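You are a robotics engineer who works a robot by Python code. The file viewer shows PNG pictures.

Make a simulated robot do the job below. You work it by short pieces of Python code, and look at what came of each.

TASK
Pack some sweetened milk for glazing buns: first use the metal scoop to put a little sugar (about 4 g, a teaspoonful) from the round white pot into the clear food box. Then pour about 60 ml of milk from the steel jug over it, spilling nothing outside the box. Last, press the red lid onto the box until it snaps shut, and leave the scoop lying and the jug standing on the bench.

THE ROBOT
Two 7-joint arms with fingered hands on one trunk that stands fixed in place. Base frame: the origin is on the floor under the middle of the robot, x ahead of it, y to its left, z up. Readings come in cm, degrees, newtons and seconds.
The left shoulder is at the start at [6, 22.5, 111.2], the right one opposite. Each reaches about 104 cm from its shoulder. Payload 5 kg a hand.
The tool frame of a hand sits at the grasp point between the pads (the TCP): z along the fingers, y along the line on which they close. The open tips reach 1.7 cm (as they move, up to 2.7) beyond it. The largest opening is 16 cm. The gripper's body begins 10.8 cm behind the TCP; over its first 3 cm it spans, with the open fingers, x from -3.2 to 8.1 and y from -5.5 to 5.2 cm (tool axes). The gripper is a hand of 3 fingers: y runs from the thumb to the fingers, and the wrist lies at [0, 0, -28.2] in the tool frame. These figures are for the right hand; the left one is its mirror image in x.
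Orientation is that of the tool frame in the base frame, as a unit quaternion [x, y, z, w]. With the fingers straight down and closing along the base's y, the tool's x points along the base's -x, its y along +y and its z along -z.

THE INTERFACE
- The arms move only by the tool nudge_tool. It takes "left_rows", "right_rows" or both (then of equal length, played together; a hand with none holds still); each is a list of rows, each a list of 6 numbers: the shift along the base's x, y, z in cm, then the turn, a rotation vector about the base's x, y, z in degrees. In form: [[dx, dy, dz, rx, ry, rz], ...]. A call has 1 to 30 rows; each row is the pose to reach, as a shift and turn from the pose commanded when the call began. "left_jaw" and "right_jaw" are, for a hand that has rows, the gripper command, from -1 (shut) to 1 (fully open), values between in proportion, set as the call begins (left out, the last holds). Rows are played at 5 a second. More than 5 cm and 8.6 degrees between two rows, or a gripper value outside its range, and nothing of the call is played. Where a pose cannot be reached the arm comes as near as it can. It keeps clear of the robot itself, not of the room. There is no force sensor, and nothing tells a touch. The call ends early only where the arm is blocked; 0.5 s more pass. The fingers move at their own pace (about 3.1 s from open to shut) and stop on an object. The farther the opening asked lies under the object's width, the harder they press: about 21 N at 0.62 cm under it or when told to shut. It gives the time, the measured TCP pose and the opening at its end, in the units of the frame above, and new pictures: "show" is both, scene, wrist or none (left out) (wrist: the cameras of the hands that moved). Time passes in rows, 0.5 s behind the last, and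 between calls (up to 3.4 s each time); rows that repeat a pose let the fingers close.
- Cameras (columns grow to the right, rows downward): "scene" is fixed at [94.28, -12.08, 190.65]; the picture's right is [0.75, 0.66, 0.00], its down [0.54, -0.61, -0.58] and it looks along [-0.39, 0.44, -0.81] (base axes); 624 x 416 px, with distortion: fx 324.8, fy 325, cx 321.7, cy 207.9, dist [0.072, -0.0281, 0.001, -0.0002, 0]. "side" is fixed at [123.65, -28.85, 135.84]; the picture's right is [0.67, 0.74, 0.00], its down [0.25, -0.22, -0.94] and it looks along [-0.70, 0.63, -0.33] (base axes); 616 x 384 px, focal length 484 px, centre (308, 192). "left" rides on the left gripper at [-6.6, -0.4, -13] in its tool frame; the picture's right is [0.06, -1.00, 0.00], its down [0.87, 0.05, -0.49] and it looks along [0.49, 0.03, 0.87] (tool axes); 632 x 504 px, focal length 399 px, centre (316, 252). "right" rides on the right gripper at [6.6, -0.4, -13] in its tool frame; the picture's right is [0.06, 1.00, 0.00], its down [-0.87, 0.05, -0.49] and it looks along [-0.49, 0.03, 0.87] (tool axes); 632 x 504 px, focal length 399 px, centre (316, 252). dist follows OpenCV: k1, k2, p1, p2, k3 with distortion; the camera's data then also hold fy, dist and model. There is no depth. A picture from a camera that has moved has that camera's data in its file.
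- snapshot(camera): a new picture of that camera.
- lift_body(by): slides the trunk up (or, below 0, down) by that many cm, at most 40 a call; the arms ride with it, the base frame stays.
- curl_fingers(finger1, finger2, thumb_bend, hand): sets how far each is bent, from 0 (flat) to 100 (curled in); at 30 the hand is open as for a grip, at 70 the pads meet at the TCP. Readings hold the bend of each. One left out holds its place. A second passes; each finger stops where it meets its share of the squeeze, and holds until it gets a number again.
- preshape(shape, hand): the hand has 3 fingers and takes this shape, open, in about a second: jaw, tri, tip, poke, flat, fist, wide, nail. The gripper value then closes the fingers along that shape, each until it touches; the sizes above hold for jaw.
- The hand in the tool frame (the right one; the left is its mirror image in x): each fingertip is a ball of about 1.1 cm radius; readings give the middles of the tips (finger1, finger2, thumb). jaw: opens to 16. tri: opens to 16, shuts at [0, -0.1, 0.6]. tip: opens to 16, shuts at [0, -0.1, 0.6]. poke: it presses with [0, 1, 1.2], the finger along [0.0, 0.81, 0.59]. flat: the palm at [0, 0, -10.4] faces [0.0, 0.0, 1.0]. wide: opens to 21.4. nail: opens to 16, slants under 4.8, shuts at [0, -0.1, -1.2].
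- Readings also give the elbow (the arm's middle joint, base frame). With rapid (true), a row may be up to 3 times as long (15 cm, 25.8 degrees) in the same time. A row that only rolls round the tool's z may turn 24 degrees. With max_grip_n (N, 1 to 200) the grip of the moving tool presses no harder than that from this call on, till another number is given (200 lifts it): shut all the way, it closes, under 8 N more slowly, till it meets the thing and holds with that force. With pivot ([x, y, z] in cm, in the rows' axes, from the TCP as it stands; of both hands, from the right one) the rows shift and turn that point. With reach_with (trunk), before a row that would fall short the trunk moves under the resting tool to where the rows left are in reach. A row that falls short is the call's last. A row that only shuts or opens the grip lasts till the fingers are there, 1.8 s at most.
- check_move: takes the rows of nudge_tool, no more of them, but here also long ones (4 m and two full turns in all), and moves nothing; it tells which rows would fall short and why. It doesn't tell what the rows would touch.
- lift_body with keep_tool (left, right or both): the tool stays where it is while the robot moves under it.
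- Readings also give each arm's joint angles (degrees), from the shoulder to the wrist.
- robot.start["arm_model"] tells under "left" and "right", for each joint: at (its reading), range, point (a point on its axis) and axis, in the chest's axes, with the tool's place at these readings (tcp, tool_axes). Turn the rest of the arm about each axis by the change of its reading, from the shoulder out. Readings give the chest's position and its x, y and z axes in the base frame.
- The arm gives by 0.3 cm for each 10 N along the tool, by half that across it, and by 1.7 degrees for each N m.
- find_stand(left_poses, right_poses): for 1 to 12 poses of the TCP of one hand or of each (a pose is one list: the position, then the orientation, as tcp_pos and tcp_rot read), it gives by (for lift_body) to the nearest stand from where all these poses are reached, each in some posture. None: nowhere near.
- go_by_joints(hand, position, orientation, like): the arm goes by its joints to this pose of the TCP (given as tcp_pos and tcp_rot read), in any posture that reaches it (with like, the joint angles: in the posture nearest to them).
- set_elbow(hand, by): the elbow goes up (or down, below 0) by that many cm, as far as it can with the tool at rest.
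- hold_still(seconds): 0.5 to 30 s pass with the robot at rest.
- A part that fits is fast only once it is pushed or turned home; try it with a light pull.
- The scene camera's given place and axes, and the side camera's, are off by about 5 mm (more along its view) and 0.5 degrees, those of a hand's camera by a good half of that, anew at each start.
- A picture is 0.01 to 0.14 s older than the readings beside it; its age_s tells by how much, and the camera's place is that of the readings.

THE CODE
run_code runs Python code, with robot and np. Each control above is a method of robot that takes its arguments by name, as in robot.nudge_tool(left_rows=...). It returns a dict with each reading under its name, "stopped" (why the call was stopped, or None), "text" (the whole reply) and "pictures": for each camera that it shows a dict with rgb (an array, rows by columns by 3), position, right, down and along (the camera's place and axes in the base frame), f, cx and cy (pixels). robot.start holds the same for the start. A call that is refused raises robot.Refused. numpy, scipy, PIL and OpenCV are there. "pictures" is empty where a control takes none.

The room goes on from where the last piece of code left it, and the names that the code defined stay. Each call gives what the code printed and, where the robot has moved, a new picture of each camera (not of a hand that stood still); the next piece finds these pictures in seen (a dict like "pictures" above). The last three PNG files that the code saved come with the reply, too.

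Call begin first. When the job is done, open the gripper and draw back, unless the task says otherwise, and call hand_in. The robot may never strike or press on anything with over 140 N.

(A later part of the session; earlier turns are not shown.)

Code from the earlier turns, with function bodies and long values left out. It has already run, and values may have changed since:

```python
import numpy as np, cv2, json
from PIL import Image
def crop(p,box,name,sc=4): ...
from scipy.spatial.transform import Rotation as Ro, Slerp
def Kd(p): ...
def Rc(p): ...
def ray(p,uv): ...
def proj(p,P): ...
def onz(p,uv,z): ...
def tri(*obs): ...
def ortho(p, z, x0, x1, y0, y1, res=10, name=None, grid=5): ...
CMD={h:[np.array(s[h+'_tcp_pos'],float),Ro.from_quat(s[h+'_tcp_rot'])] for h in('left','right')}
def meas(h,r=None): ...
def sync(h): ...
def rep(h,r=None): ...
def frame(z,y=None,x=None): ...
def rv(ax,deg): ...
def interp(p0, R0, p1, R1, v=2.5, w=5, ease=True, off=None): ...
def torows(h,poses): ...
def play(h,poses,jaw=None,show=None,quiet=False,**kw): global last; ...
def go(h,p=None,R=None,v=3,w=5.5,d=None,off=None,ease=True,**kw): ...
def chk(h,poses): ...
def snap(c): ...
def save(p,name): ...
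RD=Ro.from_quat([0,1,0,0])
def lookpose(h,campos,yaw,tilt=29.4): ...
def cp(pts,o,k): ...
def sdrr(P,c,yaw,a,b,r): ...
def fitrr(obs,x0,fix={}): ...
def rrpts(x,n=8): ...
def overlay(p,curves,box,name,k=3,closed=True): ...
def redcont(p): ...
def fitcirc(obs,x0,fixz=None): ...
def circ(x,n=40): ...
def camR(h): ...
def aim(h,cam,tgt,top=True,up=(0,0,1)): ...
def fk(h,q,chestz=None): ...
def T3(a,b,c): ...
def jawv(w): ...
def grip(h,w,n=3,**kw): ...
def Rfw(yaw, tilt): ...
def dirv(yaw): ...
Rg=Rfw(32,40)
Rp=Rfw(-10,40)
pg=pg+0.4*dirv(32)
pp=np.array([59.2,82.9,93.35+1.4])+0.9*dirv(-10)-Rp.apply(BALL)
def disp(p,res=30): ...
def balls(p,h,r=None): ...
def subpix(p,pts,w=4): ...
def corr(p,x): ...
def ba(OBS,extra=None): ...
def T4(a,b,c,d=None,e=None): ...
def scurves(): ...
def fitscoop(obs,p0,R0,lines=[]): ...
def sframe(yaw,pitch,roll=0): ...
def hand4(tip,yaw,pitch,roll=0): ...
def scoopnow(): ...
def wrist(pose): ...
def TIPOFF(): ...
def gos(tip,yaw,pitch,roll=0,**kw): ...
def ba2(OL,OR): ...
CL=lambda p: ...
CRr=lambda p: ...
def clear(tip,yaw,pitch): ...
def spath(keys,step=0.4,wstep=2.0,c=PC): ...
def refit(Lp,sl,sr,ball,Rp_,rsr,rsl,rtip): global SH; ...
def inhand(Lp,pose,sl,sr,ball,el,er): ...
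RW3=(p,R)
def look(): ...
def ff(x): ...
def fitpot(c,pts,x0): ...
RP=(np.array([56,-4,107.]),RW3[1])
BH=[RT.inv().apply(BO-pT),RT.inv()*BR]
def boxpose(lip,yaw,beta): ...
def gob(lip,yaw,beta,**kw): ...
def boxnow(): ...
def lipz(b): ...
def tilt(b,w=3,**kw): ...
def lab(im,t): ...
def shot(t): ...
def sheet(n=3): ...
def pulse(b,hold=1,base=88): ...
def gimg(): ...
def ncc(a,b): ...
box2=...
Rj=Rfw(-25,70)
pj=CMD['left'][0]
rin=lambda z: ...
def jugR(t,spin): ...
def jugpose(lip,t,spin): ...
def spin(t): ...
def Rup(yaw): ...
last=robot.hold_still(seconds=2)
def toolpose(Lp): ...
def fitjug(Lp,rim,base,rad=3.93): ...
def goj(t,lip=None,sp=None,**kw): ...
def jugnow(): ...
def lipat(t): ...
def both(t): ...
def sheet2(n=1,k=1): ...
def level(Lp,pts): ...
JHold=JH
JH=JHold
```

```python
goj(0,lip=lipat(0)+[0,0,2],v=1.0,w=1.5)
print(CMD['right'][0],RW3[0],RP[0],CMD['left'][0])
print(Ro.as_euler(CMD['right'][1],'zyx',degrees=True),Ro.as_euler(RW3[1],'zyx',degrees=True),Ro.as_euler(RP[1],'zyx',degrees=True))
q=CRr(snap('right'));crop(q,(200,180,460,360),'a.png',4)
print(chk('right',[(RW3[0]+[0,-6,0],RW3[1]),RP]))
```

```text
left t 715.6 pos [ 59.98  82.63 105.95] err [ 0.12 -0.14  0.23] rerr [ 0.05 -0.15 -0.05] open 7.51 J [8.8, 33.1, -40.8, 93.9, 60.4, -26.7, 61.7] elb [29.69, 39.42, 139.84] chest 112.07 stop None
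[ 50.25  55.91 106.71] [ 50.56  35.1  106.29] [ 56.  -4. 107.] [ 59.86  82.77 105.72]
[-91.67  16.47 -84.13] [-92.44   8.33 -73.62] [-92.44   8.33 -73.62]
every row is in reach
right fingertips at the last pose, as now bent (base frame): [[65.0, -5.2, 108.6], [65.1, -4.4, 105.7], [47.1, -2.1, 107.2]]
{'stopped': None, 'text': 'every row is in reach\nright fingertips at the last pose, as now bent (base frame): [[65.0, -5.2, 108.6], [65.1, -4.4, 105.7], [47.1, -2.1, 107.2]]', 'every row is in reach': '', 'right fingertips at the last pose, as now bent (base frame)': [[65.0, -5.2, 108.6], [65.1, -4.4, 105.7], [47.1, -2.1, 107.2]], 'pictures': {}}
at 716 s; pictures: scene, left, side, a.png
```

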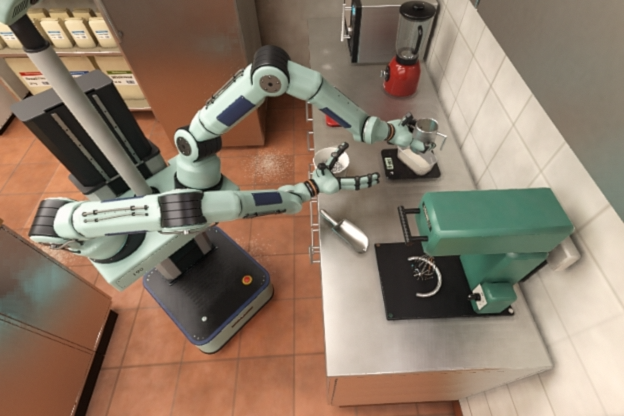

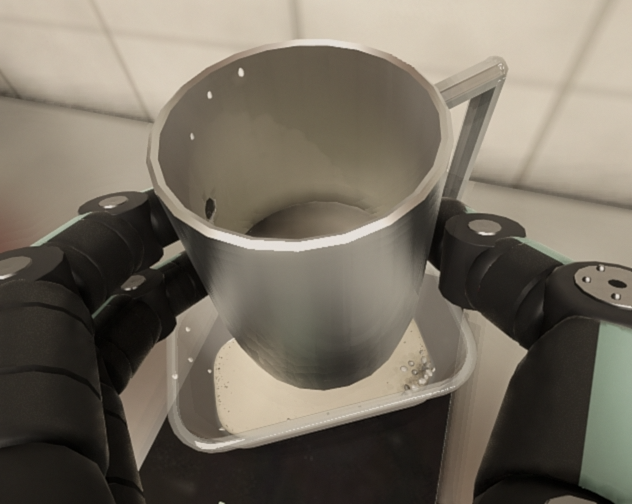

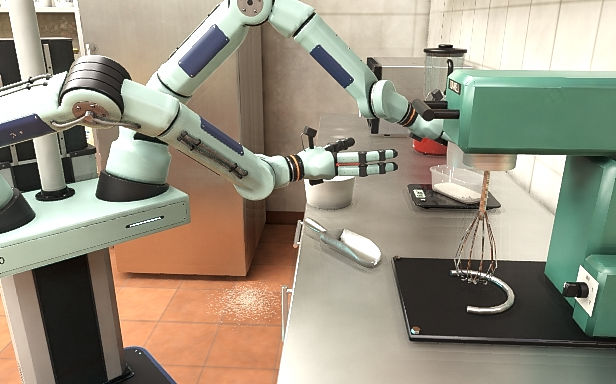

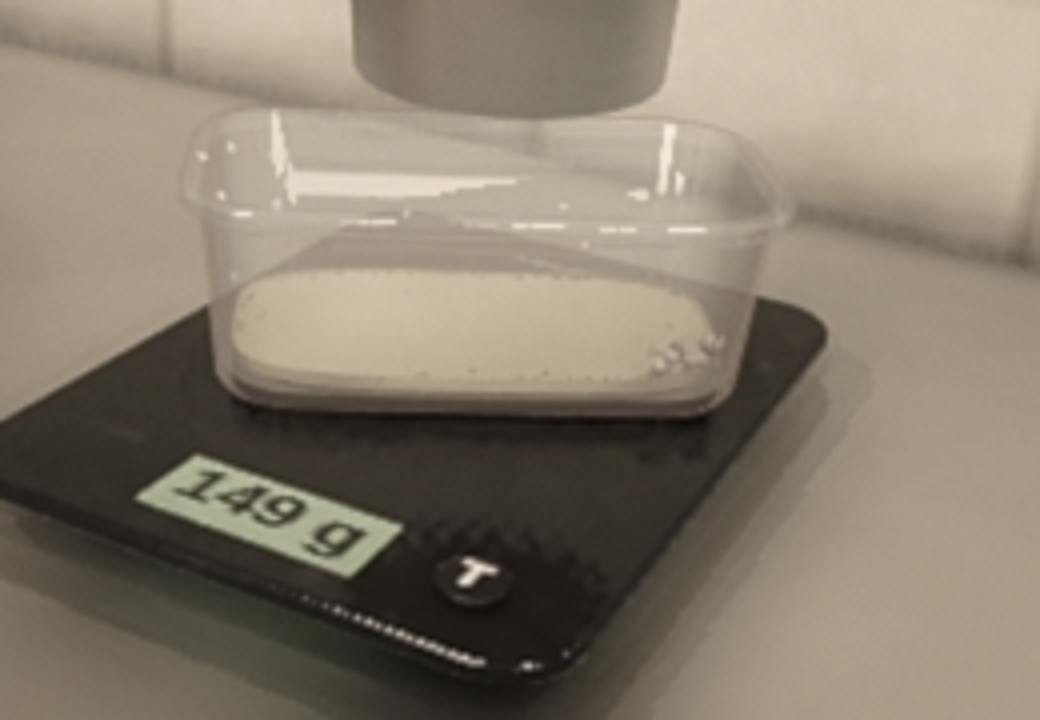

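```python
go('right',RW3[0]+[0,-6,0],RW3[1])
go('right',*RP)
def jat(base,yaw):
    R=Rup(yaw);return np.array(base,float)-R.apply(JH[0]),R
P1=(np.array([63,50,105.]),Rup(25));P2=(np.array([73,26,102.]),Rup(-15));P3=jat([91.2,17.83,93.0],-25);P4=jat([91.2,17.83,90.0],-25)
print(P3[0],P4[0],pj,(P4[1]*Rj.inv()).as_rotvec(degrees=True))
print(chk('left',[P1,P2,P3,P4])['text'])
print(JH[0],JH[1].as_rotvec(degrees=True))
```

```text
right t 718.6 pos [ 50.64  29.12 106.31] err [0.08 0.02 0.02] rerr [-0.22  0.14  0.06] open 16.01 J [-6.1, 67.8, 21.9, 110.9, -43.9, -78.6, 103.8] elb [44.06, -21.02, 124.91] chest 112.03 stop None
right t 722.3 pos [ 56.13  -4.1  107.04] err [ 0.13 -0.1   0.04] rerr [-0.22  0.14  0.06] open 16.01 J [24.5, 49.9, 12.1, 112.7, -72.9, -96.3, 135.7] elb [36.8, -42.42, 128.89] chest 112.05 stop None
[91.29 17.79 98.47] [91.29 17.79 95.47] [91.13 17.99 95.25] [ 2.93  5.37 -0.01]
every row is in reach
left fingertips at the last pose, as now bent (base frame): [[94.4, 21.4, 96.7], [93.3, 22.2, 94.0], [89.5, 13.0, 95.4]]
every row is in reach
left fingertips at the last pose, as now bent (base frame): [[94.4, 21.4, 96.7], [93.3, 22.2, 94.0], [89.5, 13.0, 95.4]]
[ 4.95 -0.04  2.31] [  -0.27 -116.1    -0.37]
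at 722 s; pictures: scene, right, side
```

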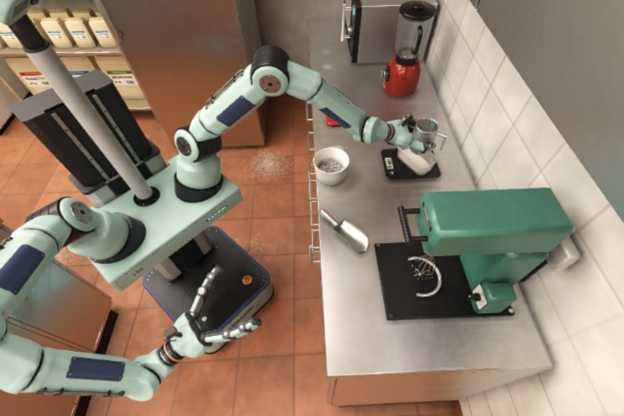

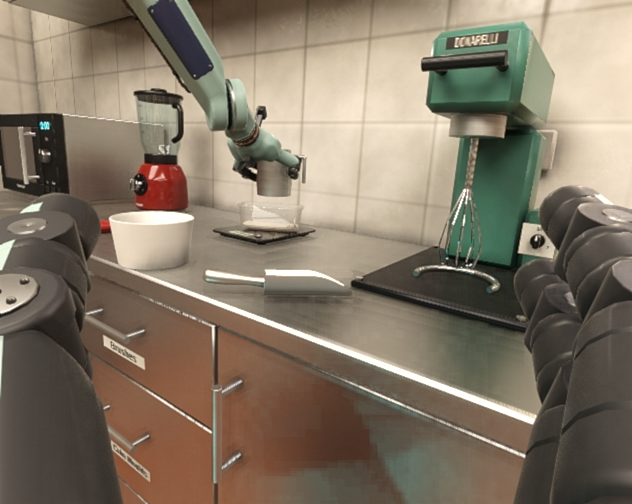

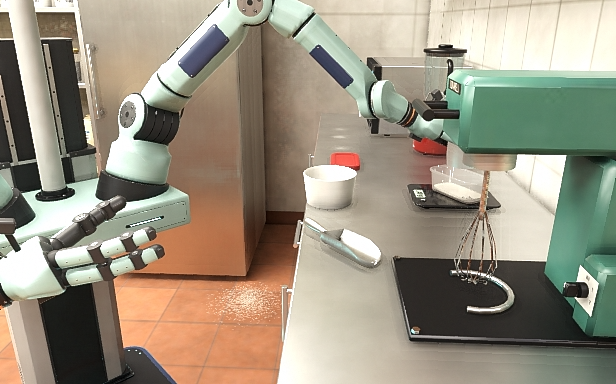

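```python
go('left',*P1,v=1.6,w=2.5)
go('left',*P2,v=1.6,w=2.5)
go('left',*P3,v=1.3,w=2)
```

```text
left t 729.4 pos [ 63.01  49.91 105.31] err [ 0.01 -0.09  0.31] rerr [-0.07 -0.   -0.14] open 7.48 J [5.3, 14.7, -18.7, 131.5, 22.7, -45.1, 80.9] elb [19.5, 37.84, 146.8] chest 112.05 stop None
left t 734.8 pos [ 73.04  25.88 102.23] err [ 0.04 -0.12  0.23] rerr [-0.28  0.13 -0.1 ] open 7.44 J [8.9, 26.9, -2.5, 121.5, -18.9, -36.2, 94.6] elb [27.47, 37.51, 142.56] chest 111.85 stop None
left t 740.0 pos [91.32 17.79 98.55] err [0.03 0.   0.08] rerr [-0.27 -0.02  0.19] open 7.43 J [15.4, 52.7, 16.6, 80.9, -52.4, -11.8, 104.4] elb [39.19, 37.41, 129.44] chest 111.96 stop None
at 740 s; pictures: scene, left, side
```

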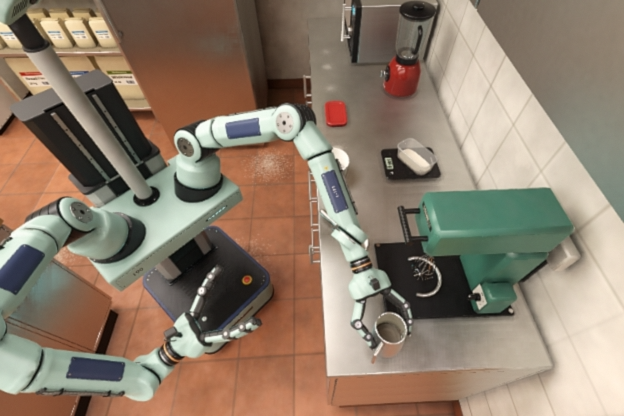

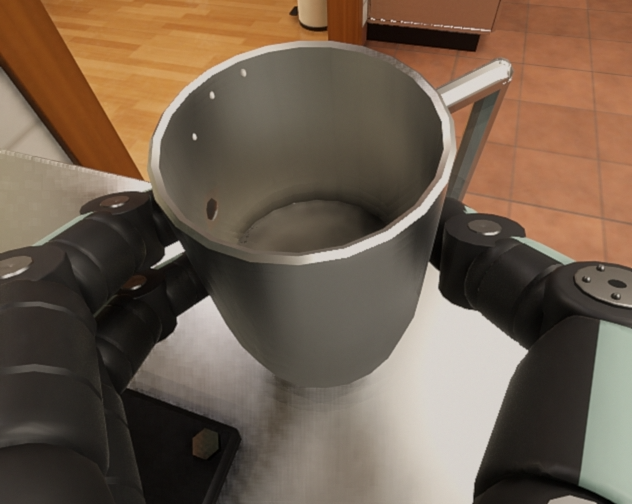

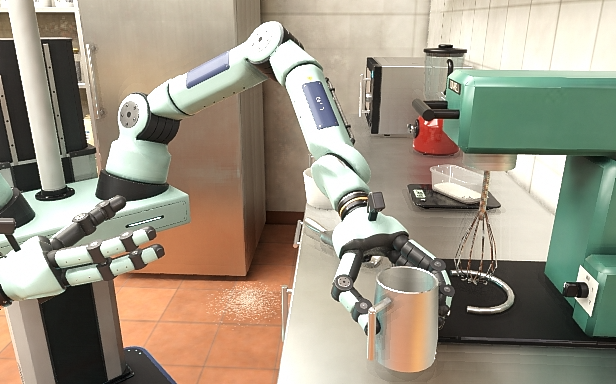

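```python
l=snap('left');crop(l,(130,20,520,400),'a.png',3)
```

```text
at 740 s; pictures: a.png
```

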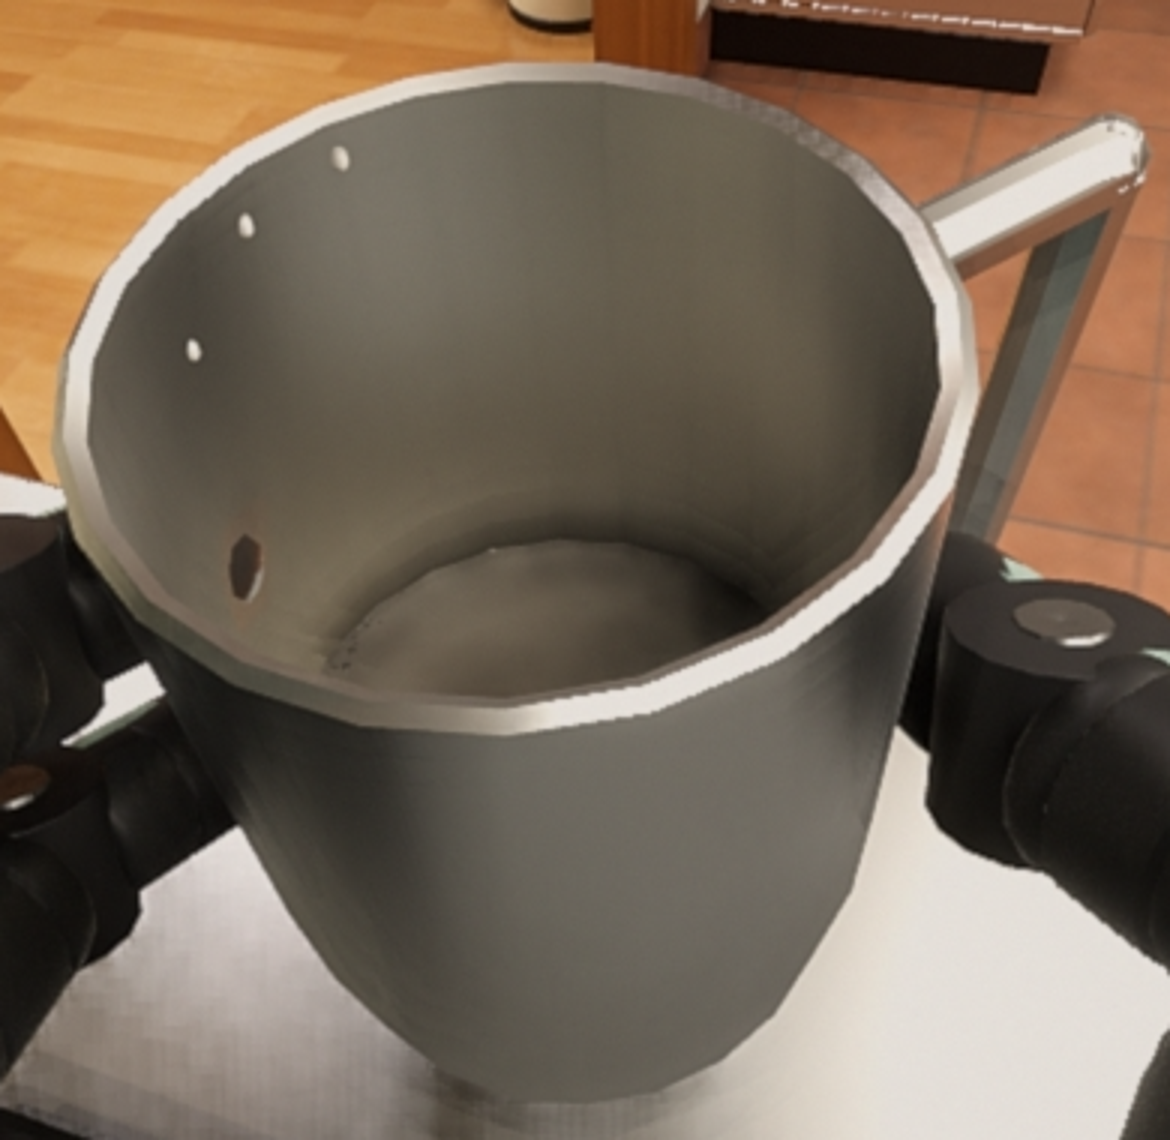

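```python
rim=np.array([(55,450),(65,355),(105,265),(180,195),(255,140),(400,80),(500,64),(605,63),(700,80),(790,112),(860,155),(965,290),(980,395),(950,495),(885,585),(790,655),(660,710),(510,735),(355,722),(235,680),(130,610),(75,535)])/3+[130,20]
base=np.array([(480,1090),(560,1104),(650,1094),(720,1062),(430,1058)])/3+[130,20]
JH=fitjug(l,rim,base)
b,R=jugnow();print(b,R.as_rotvec(degrees=True))
P4=jat([91.2,17.83,90.0],-25)
print(P4[0],P4[1].apply([0,0,1]))
go('left',P4[0]+[0,0,1.0],P4[1],v=0.6,w=1)
s=snap('side');crop(s,(300,240,500,384),'a.png',5)
```

```text
shift [-0.1   0.01 -0.08] rot [-0.44 -3.21] res [-0.77 -0.84  0.46 -1.6  -0.34  1.3   1.04  1.07  0.09 -0.38 -1.09 -1.18 -0.65 -0.32  0.34  0.25  0.31  0.28 -0.08 -0.48  0.01  0.08  1.02  0.48  0.63  0.81
  0.17 -0.21  0.13 -0.2 ]
[91.36 17.72 92.93] [ -1.13  -3.07 -24.99]
[91.39 17.73 95.54] [ 0.79 -0.36 -0.49]
left t 741.5 pos [91.44 17.68 96.65] err [ 0.05 -0.05  0.11] rerr [-0.01 -0.3   0.28] open 7.43 J [15.2, 54.2, 17.1, 79.3, -54.8, -7.6, 103.6] elb [39.83, 36.96, 128.36] chest 111.96 stop None
at 741 s; pictures: scene, left, side, a.png
```

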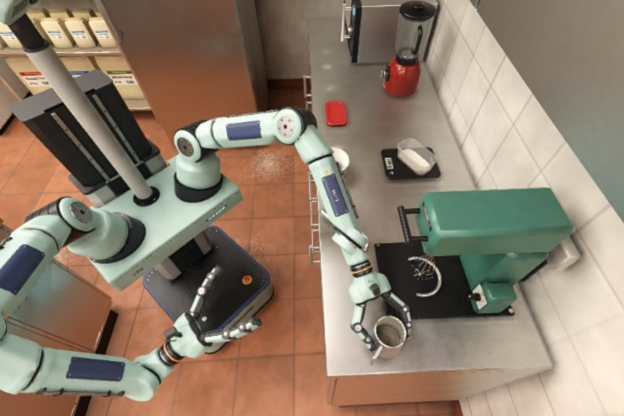

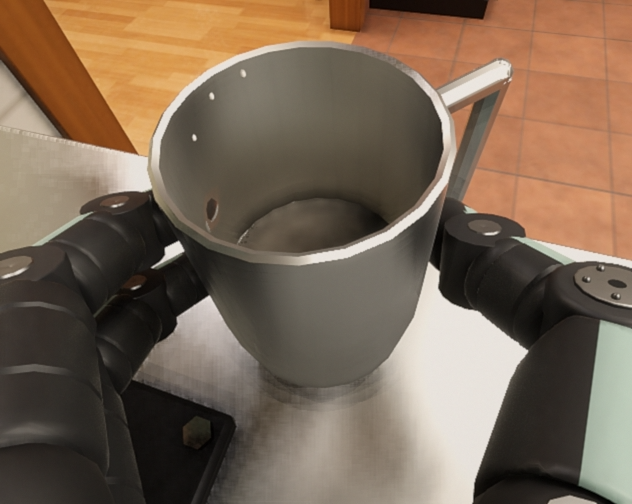

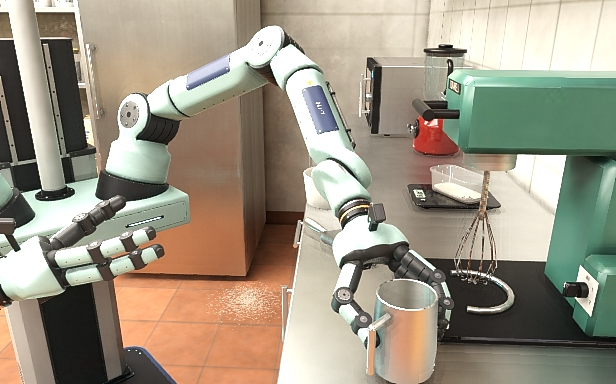

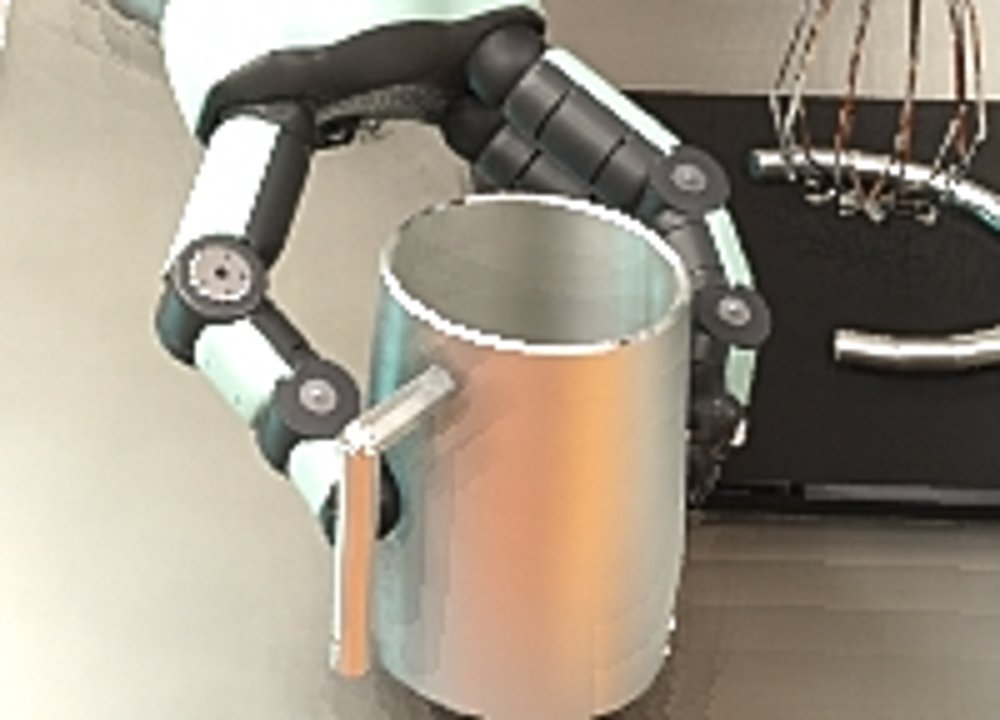

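```python
go('left',P4[0]+[0,0,0.2],P4[1],v=0.25,w=1)
go('left',P4[0]+[0,0,-0.2],P4[1],v=0.15,w=1)
l1=snap('left')
grip('left',8.6,3)
l2=snap('left')
grip('left',12.5,4)
l3=snap('left')
Image.fromarray(np.hstack([x['rgb'][20:420,100:540] for x in (l1,l2,l3)])).save('a.png')
```

```text
left t 742.9 pos [91.64 17.6  95.94] err [ 0.25 -0.13  0.2 ] rerr [-0.37  0.15  0.13] open 7.43 J [15.8, 55.0, 17.8, 78.8, -55.3, -7.3, 103.5] elb [40.0, 37.31, 127.78] chest 111.96 stop None
left t 743.8 pos [91.41 17.68 95.65] err [ 0.02 -0.05  0.31] rerr [-0.37  0.15  0.13] open 7.43 J [15.6, 55.2, 17.3, 78.9, -54.7, -7.9, 103.4] elb [40.02, 37.11, 127.67] chest 111.96 stop None
left t 745.3 pos [91.39 17.63 95.62] err [-0.   -0.1   0.28] rerr [-0.37  0.15  0.13] open 8.64 J [15.5, 55.2, 17.2, 78.9, -54.5, -8.0, 103.4] elb [40.02, 37.11, 127.67] chest 111.96 stop None
left t 747.3 pos [91.39 17.64 95.63] err [-0.   -0.09  0.29] rerr [-0.37  0.15  0.13] open 12.45 J [15.5, 55.2, 17.2, 78.9, -54.6, -8.0, 103.4] elb [40.02, 37.11, 127.67] chest 111.96 stop None
at 747 s; pictures: scene, left, side, a.png
```

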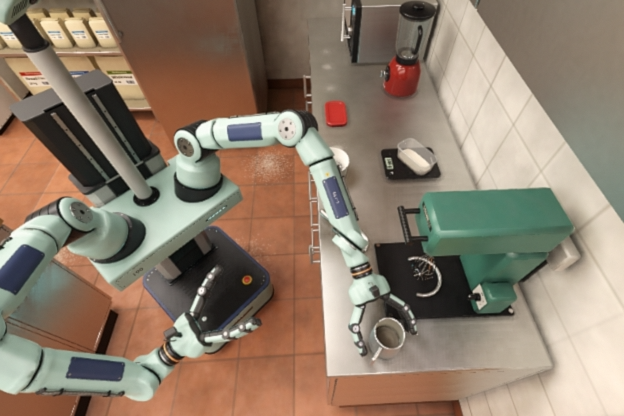

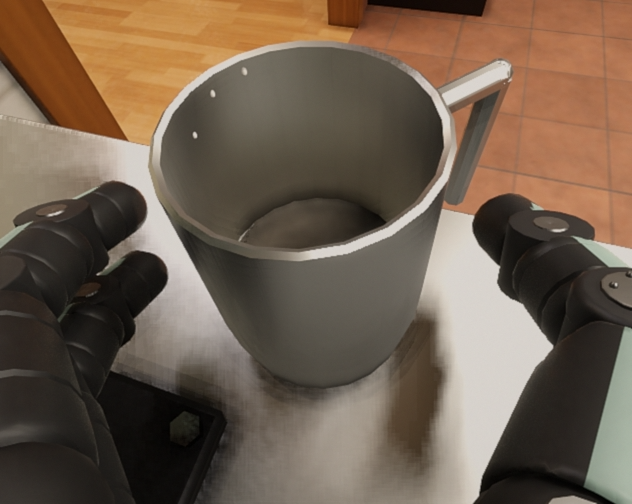

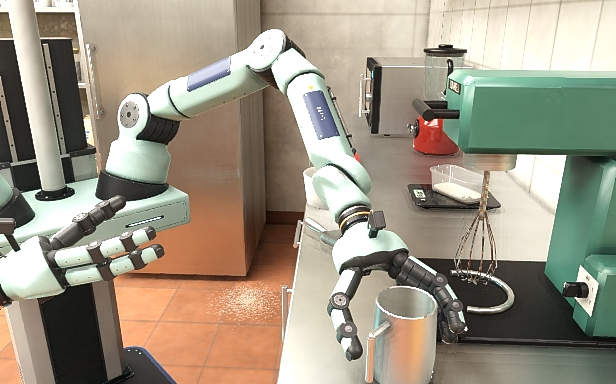

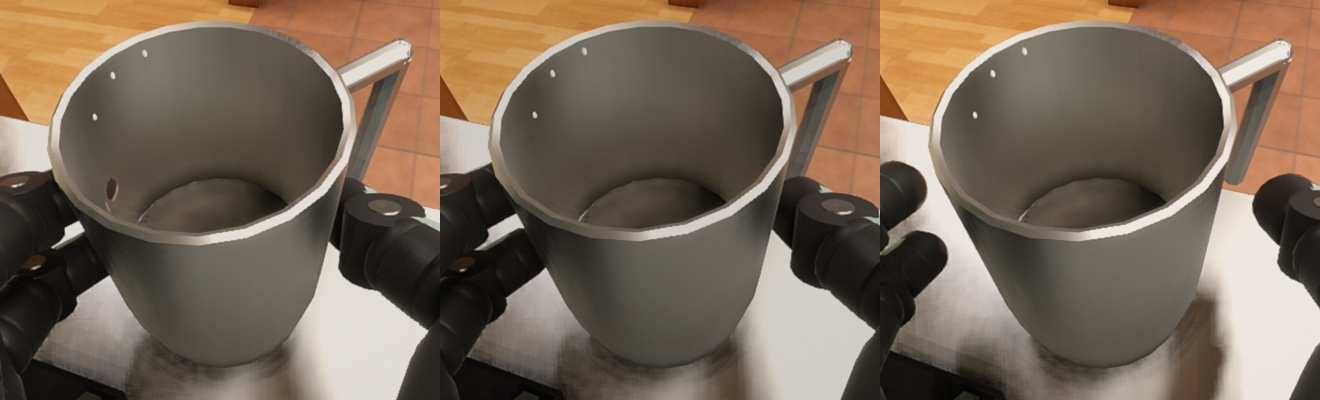

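```python
p,R=CMD['left']
go('left',p-13*R.apply([0,0,1]),R,v=2)
print(CMD['left'][0])
go('left',[70,28,106],Rup(-15))
go('left',[60,52,108],Rup(25))
print('pg',pg,Rg.apply([0,0,1]),Rg.apply([0,1,0]),'pp',pp,Rp.apply([0,0,1]),Rp.apply([0,1,0]),box2)
print(RD.as_quat(),BH)
```

```text
left t 750.3 pos [ 81.15  22.44 101.85] err [ 0.06 -0.01  0.15] rerr [-0.28  0.13  0.19] open 12.45 J [19.3, 36.6, 14.3, 101.5, -49.8, -15.8, 104.9] elb [31.75, 40.49, 137.36] chest 112.01 stop None
[ 81.09  22.45 101.7 ]
left t 752.2 pos [ 70.    27.89 106.17] err [ 0.   -0.11  0.17] rerr [-0.09 -0.19 -0.09] open 12.45 J [13.4, 18.2, 2.1, 123.9, -26.1, -25.6, 94.9] elb [21.77, 38.47, 145.19] chest 112.01 stop None
left t 755.2 pos [ 59.97  51.88 108.23] err [-0.03 -0.12  0.23] rerr [-0.31  0.02 -0.44] open 12.45 J [5.2, 6.5, -20.3, 131.5, 22.0, -32.7, 71.1] elb [14.11, 37.92, 148.14] chest 112.02 stop None
pg [27.82 76.89 93.81] [ 0.55  0.34 -0.77] [-0.53  0.85  0.  ] pp [59.71 82.81 95.21] [ 0.63 -0.11 -0.77] [ 0.17  0.98 -0.  ] [ 59.5   82.75  97.34 -13.02   8.27   4.59   2.6 ]
[0. 1. 0. 0.] [array([2.5 , 0.02, 2.81]), Rotation.from_matrix(array([[-0.77, -0.01, -0.64],
                            [-0.01,  1.  ,  0.  ],
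                            [ 0.64,  0.01, -0.77]]))]
at 755 s; pictures: scene, left, side
```

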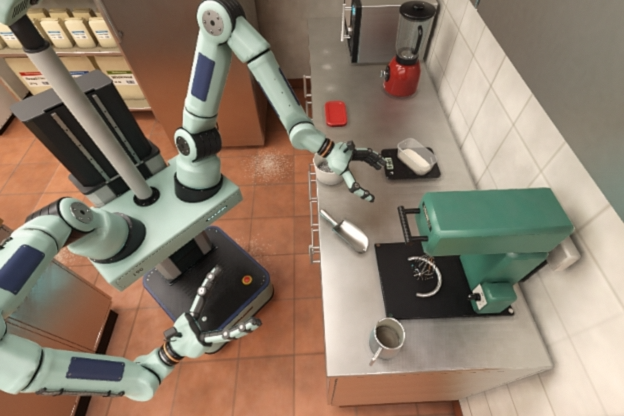

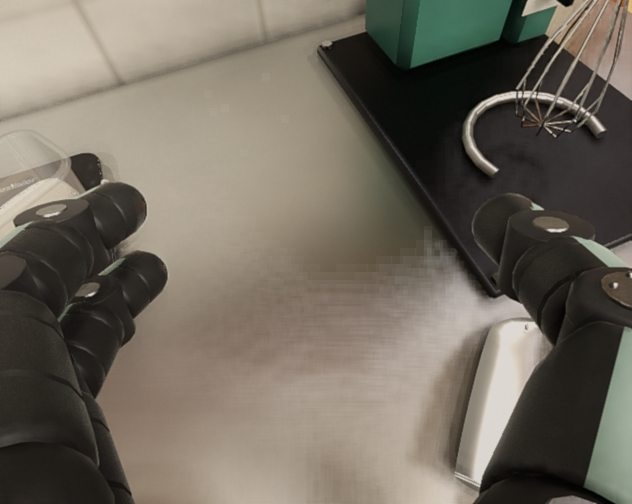

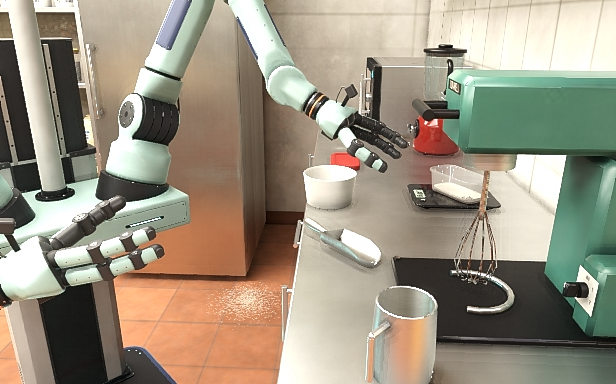

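```python
am=robot.start['arm_model']['left']
print(am.keys() if isinstance(am,dict) else am)
try:
    for j in am['joints']: print(j['range'])
except Exception as e: print(am)
A1=(np.array([42,72,110.]),Rfw(50,35))
A2=(np.array([16,84,108.]),Rfw(110,15))
A3=(np.array([14.3,86,103.]),Rfw(135.5,0))
A4=(np.array([14.3,86,91.8]),Rfw(135.5,0))
A5=(np.array([28.5,75.5,104]),Rfw(32,0))
A6=(np.array([28.5,75.5,96]),Rfw(32,0))
print(chk('left',[A1,A2,A3,A4,A3,A5,A6])['text'])
```

```text
dict_keys(['at', 'range', 'point', 'axis', 'slides', 'tcp', 'tool_axes'])
{'at': [24.69, -6.78, 6.95, 84.4, -57.99, 117.78, 29.73], 'range': [[-129.0, 129.0], [-84.0, 118.0], [-147.0, 147.0], [2.0, 147.0], [-164.0, 164.0], [-164.0, 164.0], [-172.0, 172.0]], 'point': [[5.99, 16.62, -16.03], [5.99, 22.47, 0.01], [4.7, 26.01, 11.46], [5.36, 35.54, 38.18], [15.12, 40.52, 42.98], [37.49, 48.95, 45.37], [37.49, 48.95, 38.37]], 'axis': [[-0.0001, 0.3428, 0.9394], [-0.4176, 0.8536, -0.3115], [0.1073, -0.2941, -0.9498], [-0.3053, 0.8993, -0.313], [-0.9312, -0.3507, -0.0994], [-0.7521, 0.4291, 0.5002], [0.0, 0.0, 1.0]], 'slides': [False, False, False, False, False, False, False], 'tcp': [37.49, 48.95, 17.2], 'tool_axes': [[-1.0, -0.0004, 0.0], [-0.0004, 1.0, 0.0], [0.0, 0.0, -1.0]]}
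every row is in reach
left fingertips at the last pose, as now bent (base frame): [[25.9, 82.4, 95.5], [23.4, 80.7, 95.5], [32.5, 69.1, 95.7]]
every row is in reach
left fingertips at the last pose, as now bent (base frame): [[25.9, 82.4, 95.5], [23.4, 80.7, 95.5], [32.5, 69.1, 95.7]]
at 755 s; pictures: scene, side
```

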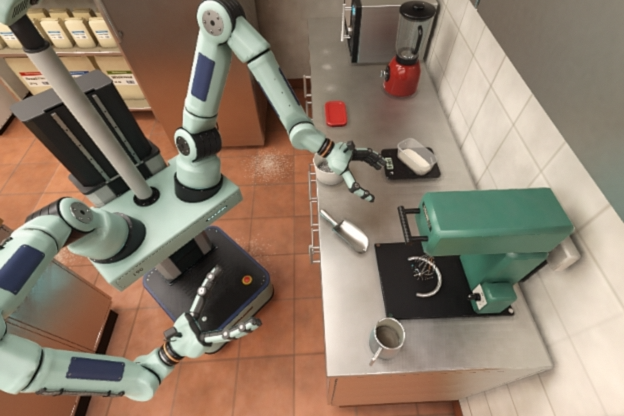

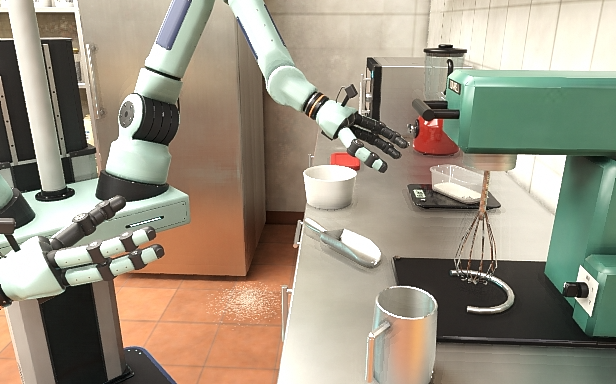

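```python
go('left',*A1,jaw=1)
go('left',*A2)
LA=[CL(snap('left'))]
go('left',*A3)
LA.append(CL(snap('left')))
save(LA[0],'a.png') if False else Image.fromarray(LA[0]['rgb']).save('a.png')
```

```text
left t 758.9 pos [ 42.02  72.03 110.13] err [0.02 0.03 0.13] rerr [-0.19 -0.12 -0.11] open 15.98 J [9.4, -1.8, -36.7, 109.8, 154.2, -28.2, -59.4] elb [7.5, 38.62, 148.89] chest 112.02 stop None
left t 764.1 pos [ 15.98  83.78 107.94] err [-0.02 -0.22 -0.06] rerr [0.19 0.02 0.05] open 15.98 J [-46.6, -24.0, -96.2, 86.2, 152.3, -81.2, -1.6] elb [-2.85, 48.73, 141.36] chest 112.0 stop None
left t 766.4 pos [ 14.52  85.94 103.18] err [ 0.22 -0.06  0.18] rerr [ 0.11 -0.04  0.34] open 15.98 J [-57.9, -42.4, -94.8, 68.6, 157.0, -105.1, 27.6] elb [-5.46, 56.42, 131.02] chest 112.04 stop None
at 766 s; pictures: scene, left, side, a.png
```

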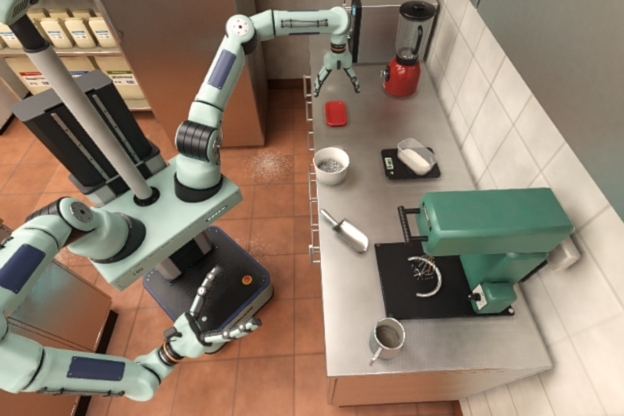

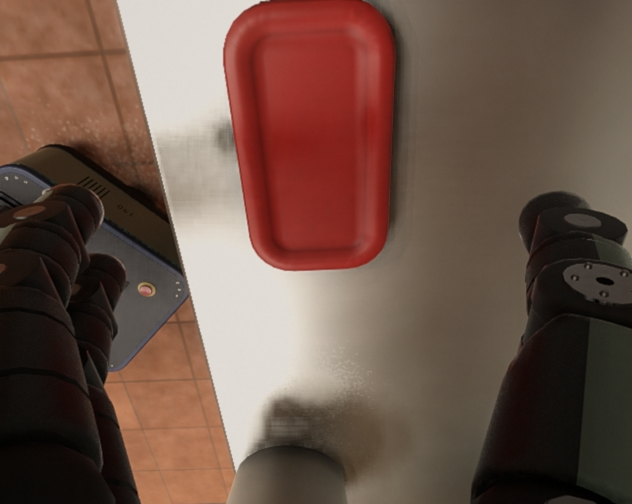

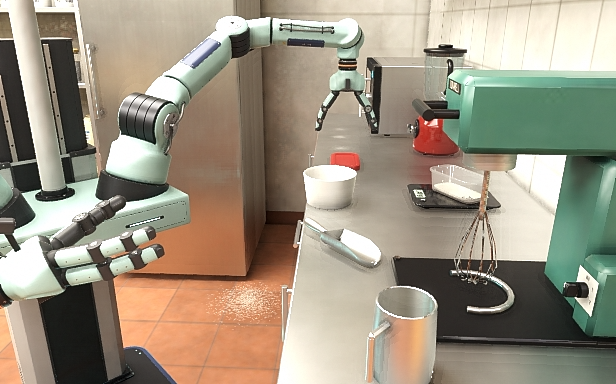

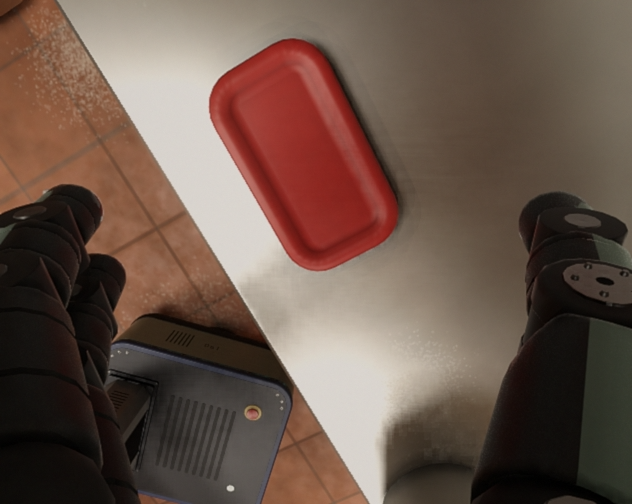

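```python
def redc(p,sub=4):
    im=cv2.GaussianBlur(p['rgb'].astype('f4'),(0,0),0.6)
    im=cv2.resize(im,None,fx=sub,fy=sub,interpolation=cv2.INTER_LINEAR)
    m=((im[...,0]-im[...,1]>25)&(im[...,0]>1.9*im[...,1])).astype('u1')
    m=cv2.morphologyEx(m,cv2.MORPH_OPEN,np.ones((5,5)))
    cs,_=cv2.findContours(m,cv2.RETR_EXTERNAL,cv2.CHAIN_APPROX_NONE)
    c=(max(cs,key=cv2.contourArea)[:,0]+0.5)/sub-0.5
    H,W=p['rgb'].shape[:2]
    return c[(c[:,0]>2)&(c[:,1]>2)&(c[:,0]<W-3)&(c[:,1]<H-3)][::12]
obs=[(p,redc(p)) for p in LA]
lid=fitrr(obs,[14.3,86,91.2,-44.5,8.4,4.7,2.7])
for o in obs: fitrr([o],lid,{'z':91.0})
overlay(LA[0],[rrpts(lid)],(190,20,420,290),'a.png',4)
overlay(LA[1],[rrpts(lid)],(200,0,420,290),'b.png',4)
```

```text
{'cx': 14.42, 'cy': 85.91, 'z': 91.23, 'yaw': -45.09, 'a': 8.48, 'b': 4.85, 'r': 3.02} rms 0.184
{'cx': 14.55, 'cy': 86.04, 'z': 91.0, 'yaw': -45.45, 'a': 8.52, 'b': 4.74, 'r': 2.69} rms 0.129
{'cx': 14.4, 'cy': 85.82, 'z': 91.0, 'yaw': -45.16, 'a': 8.6, 'b': 4.93, 'r': 3.21} rms 0.145
at 766 s; pictures: a.png, b.png
```

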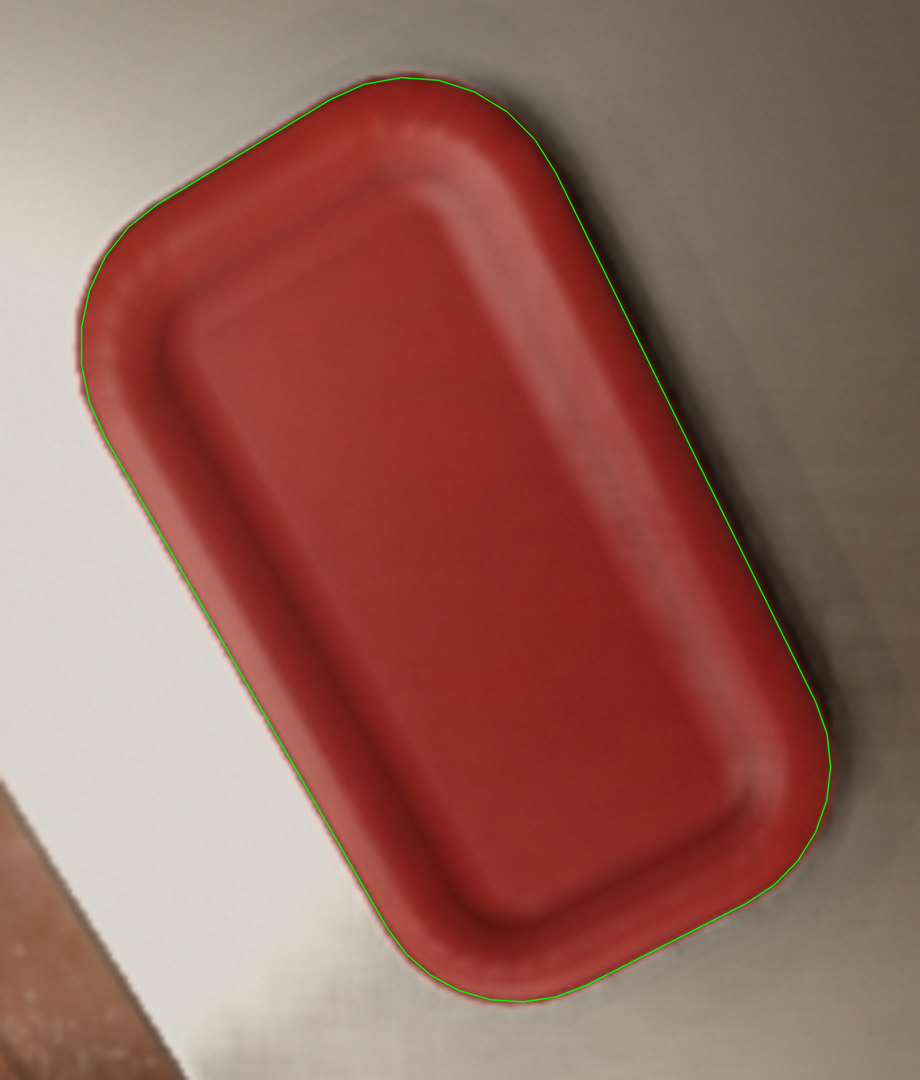

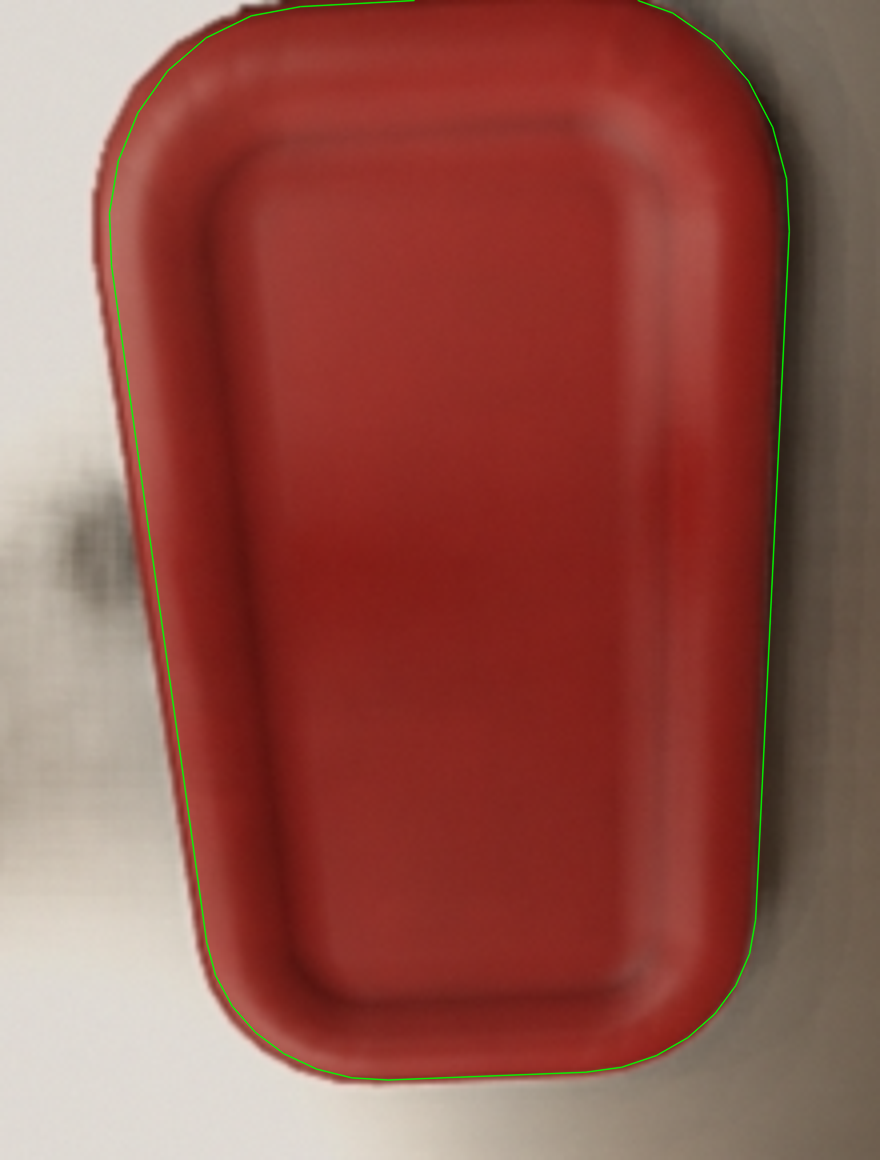

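```python
B1=(pp+[0,0,9],Rp)
print(chk('left',[A2,A1,B1,(pp+[0,0,0.3],Rp)])['text'])
go('left',*A2)
go('left',*A1,jaw=jawv(11.5))
go('left',*B1)
lb=CL(snap('left'))
overlay(lb,[rrpts(box2)],(0,0,632,504),'a.png',2)
```

```text
every row is in reach
left fingertips at the last pose, as now bent (base frame): [[62.8, 91.4, 96.2], [60.6, 91.8, 94.2], [58.5, 73.6, 95.3]]
every row is in reach
left fingertips at the last pose, as now bent (base frame): [[62.8, 91.4, 96.2], [60.6, 91.8, 94.2], [58.5, 73.6, 95.3]]
left t 768.5 pos [ 15.99  83.89 108.19] err [-0.01 -0.11  0.19] rerr [-0.08  0.07 -0.03] open 15.98 J [-47.7, -37.5, -81.0, 85.8, 142.5, -98.4, 13.1] elb [-7.18, 52.47, 135.22] chest 112.04 stop None
left t 772.4 pos [ 41.95  71.83 110.19] err [-0.05 -0.17  0.19] rerr [ 0.12 -0.17  0.26] open 11.42 J [-62.6, -46.4, -66.8, 110.2, 114.2, -85.1, -8.9] elb [-4.01, 57.3, 129.82] chest 111.66 stop None
left t 776.3 pos [ 59.7   82.69 104.36] err [-0.01 -0.12  0.15] rerr [ 0.19 -0.05  0.06] open 11.42 J [-105.4, -69.7, -62.6, 38.0, 125.5, -100.9, -106.9] elb [19.33, 60.61, 115.34] chest 112.6 stop None
at 776 s; pictures: scene, left, side, a.png
```

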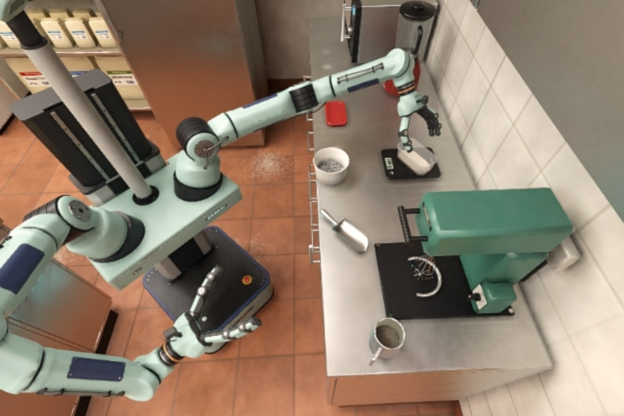

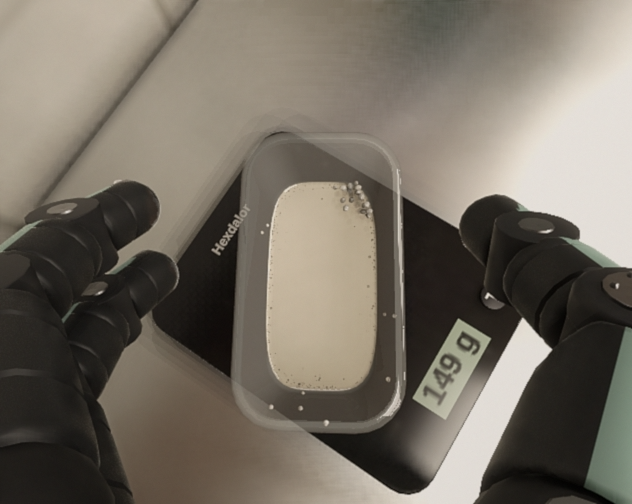

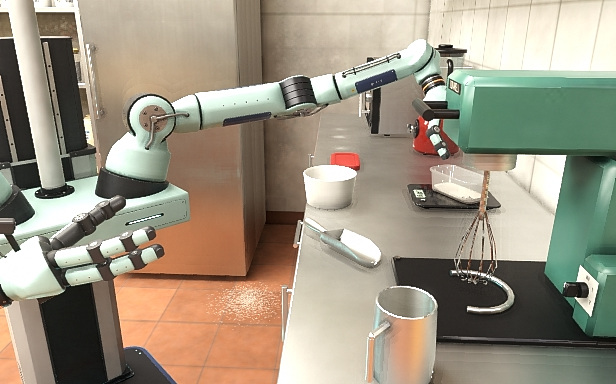

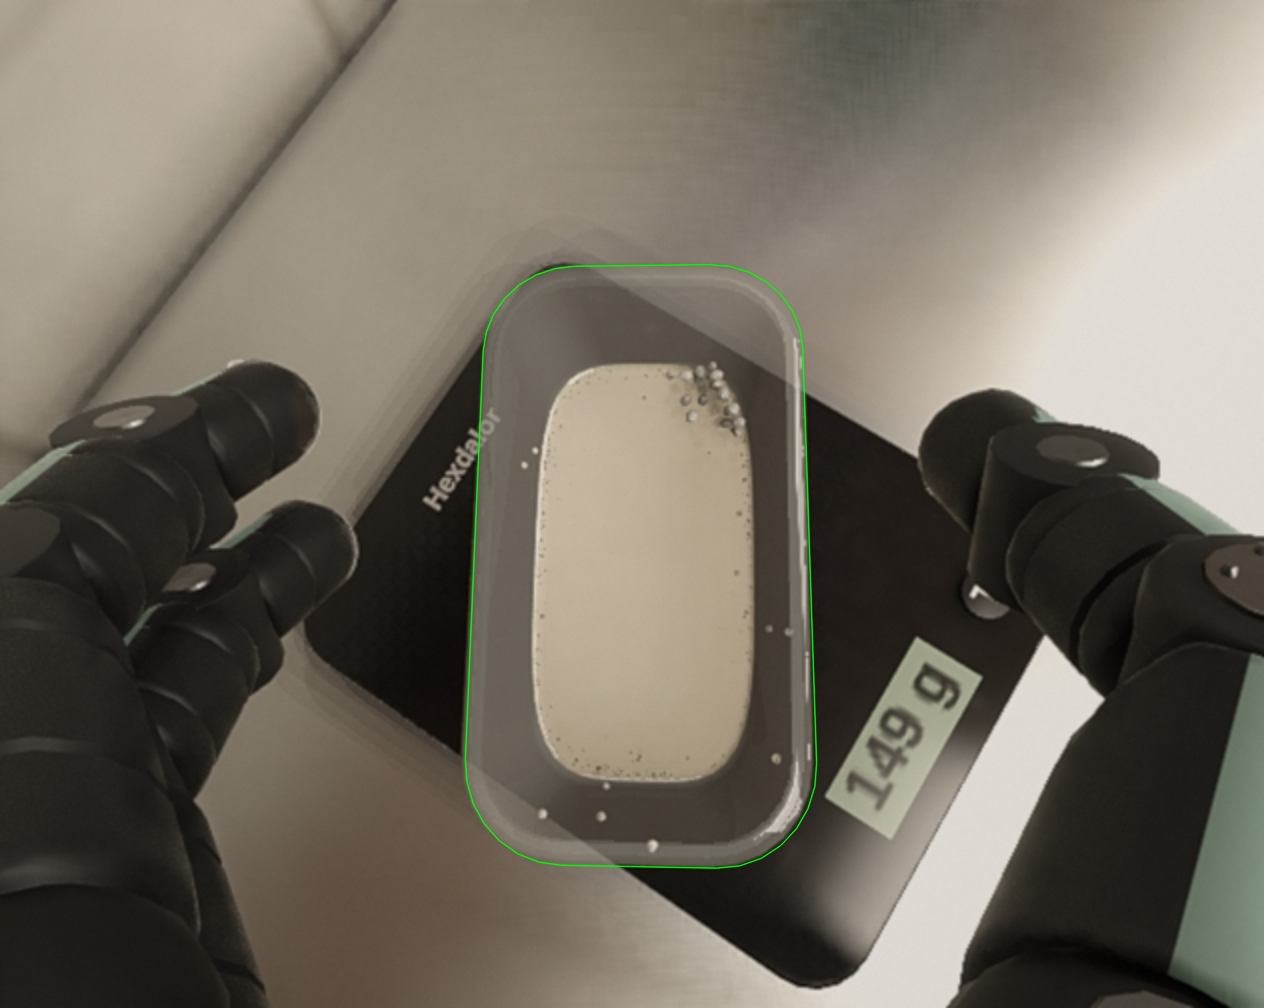

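```python
G=(pp+[0,0,0.3],Rp)
# box in hand, from measured pose
bpos=np.array([box2[0],box2[1],91.75]);bR=rv([0,0,1],box2[3])
BH=[Rp.inv().apply(bpos-G[0]),Rp.inv()*bR]
def bat(c,yaw):
    R=rv([0,0,1],yaw)*BH[1].inv();return np.array(c,float)-R.apply(BH[0]),R
BN=np.array([29.8,76.0,90.0])
path=[G,(G[0]+[0,0,3],Rp),bat([45,80,95],12),bat(BN+[0,0,4],32),bat(BN,32)]
print(chk('left',path)['text'])
go('left',*G,v=1.5)
grip('left',0,6,max_grip_n=10)
print({k:v for k,v in last.items() if 'tip' in k})
```

```text
every row is in reach
left fingertips at the last pose, as now bent (base frame): [[27.3, 82.5, 94.4], [25.4, 81.2, 92.5], [34.1, 70.6, 93.6]]
every row is in reach
left fingertips at the last pose, as now bent (base frame): [[27.3, 82.5, 94.4], [25.4, 81.2, 92.5], [34.1, 70.6, 93.6]]
left t 778.6 pos [59.69 82.76 95.5 ] err [-0.02 -0.05 -0.01] rerr [ 0.05 -0.04  0.13] open 11.42 J [-102.1, -77.7, -63.0, 44.2, 119.9, -94.0, -110.4] elb [17.25, 60.68, 109.65] chest 112.6 stop None
left t 781.7 pos [59.7  82.77 95.52] err [-0.01 -0.04  0.01] rerr [ 0.05 -0.04  0.13] open 7.32 J [-102.0, -77.7, -63.0, 44.4, 119.9, -93.9, -110.4] elb [17.25, 60.68, 109.65] chest 112.6 stop None
{'left_fingertips': [[-1.5, 4.62, 0.65], [1.49, 4.63, 0.65], [0.01, -5.01, 0.49]], 'right_fingertips': [[1.51, 8.98, 0.64], [-1.52, 8.92, 0.6], [0.06, -9.18, 0.5]]}
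at 782 s; pictures: scene, left, side
```

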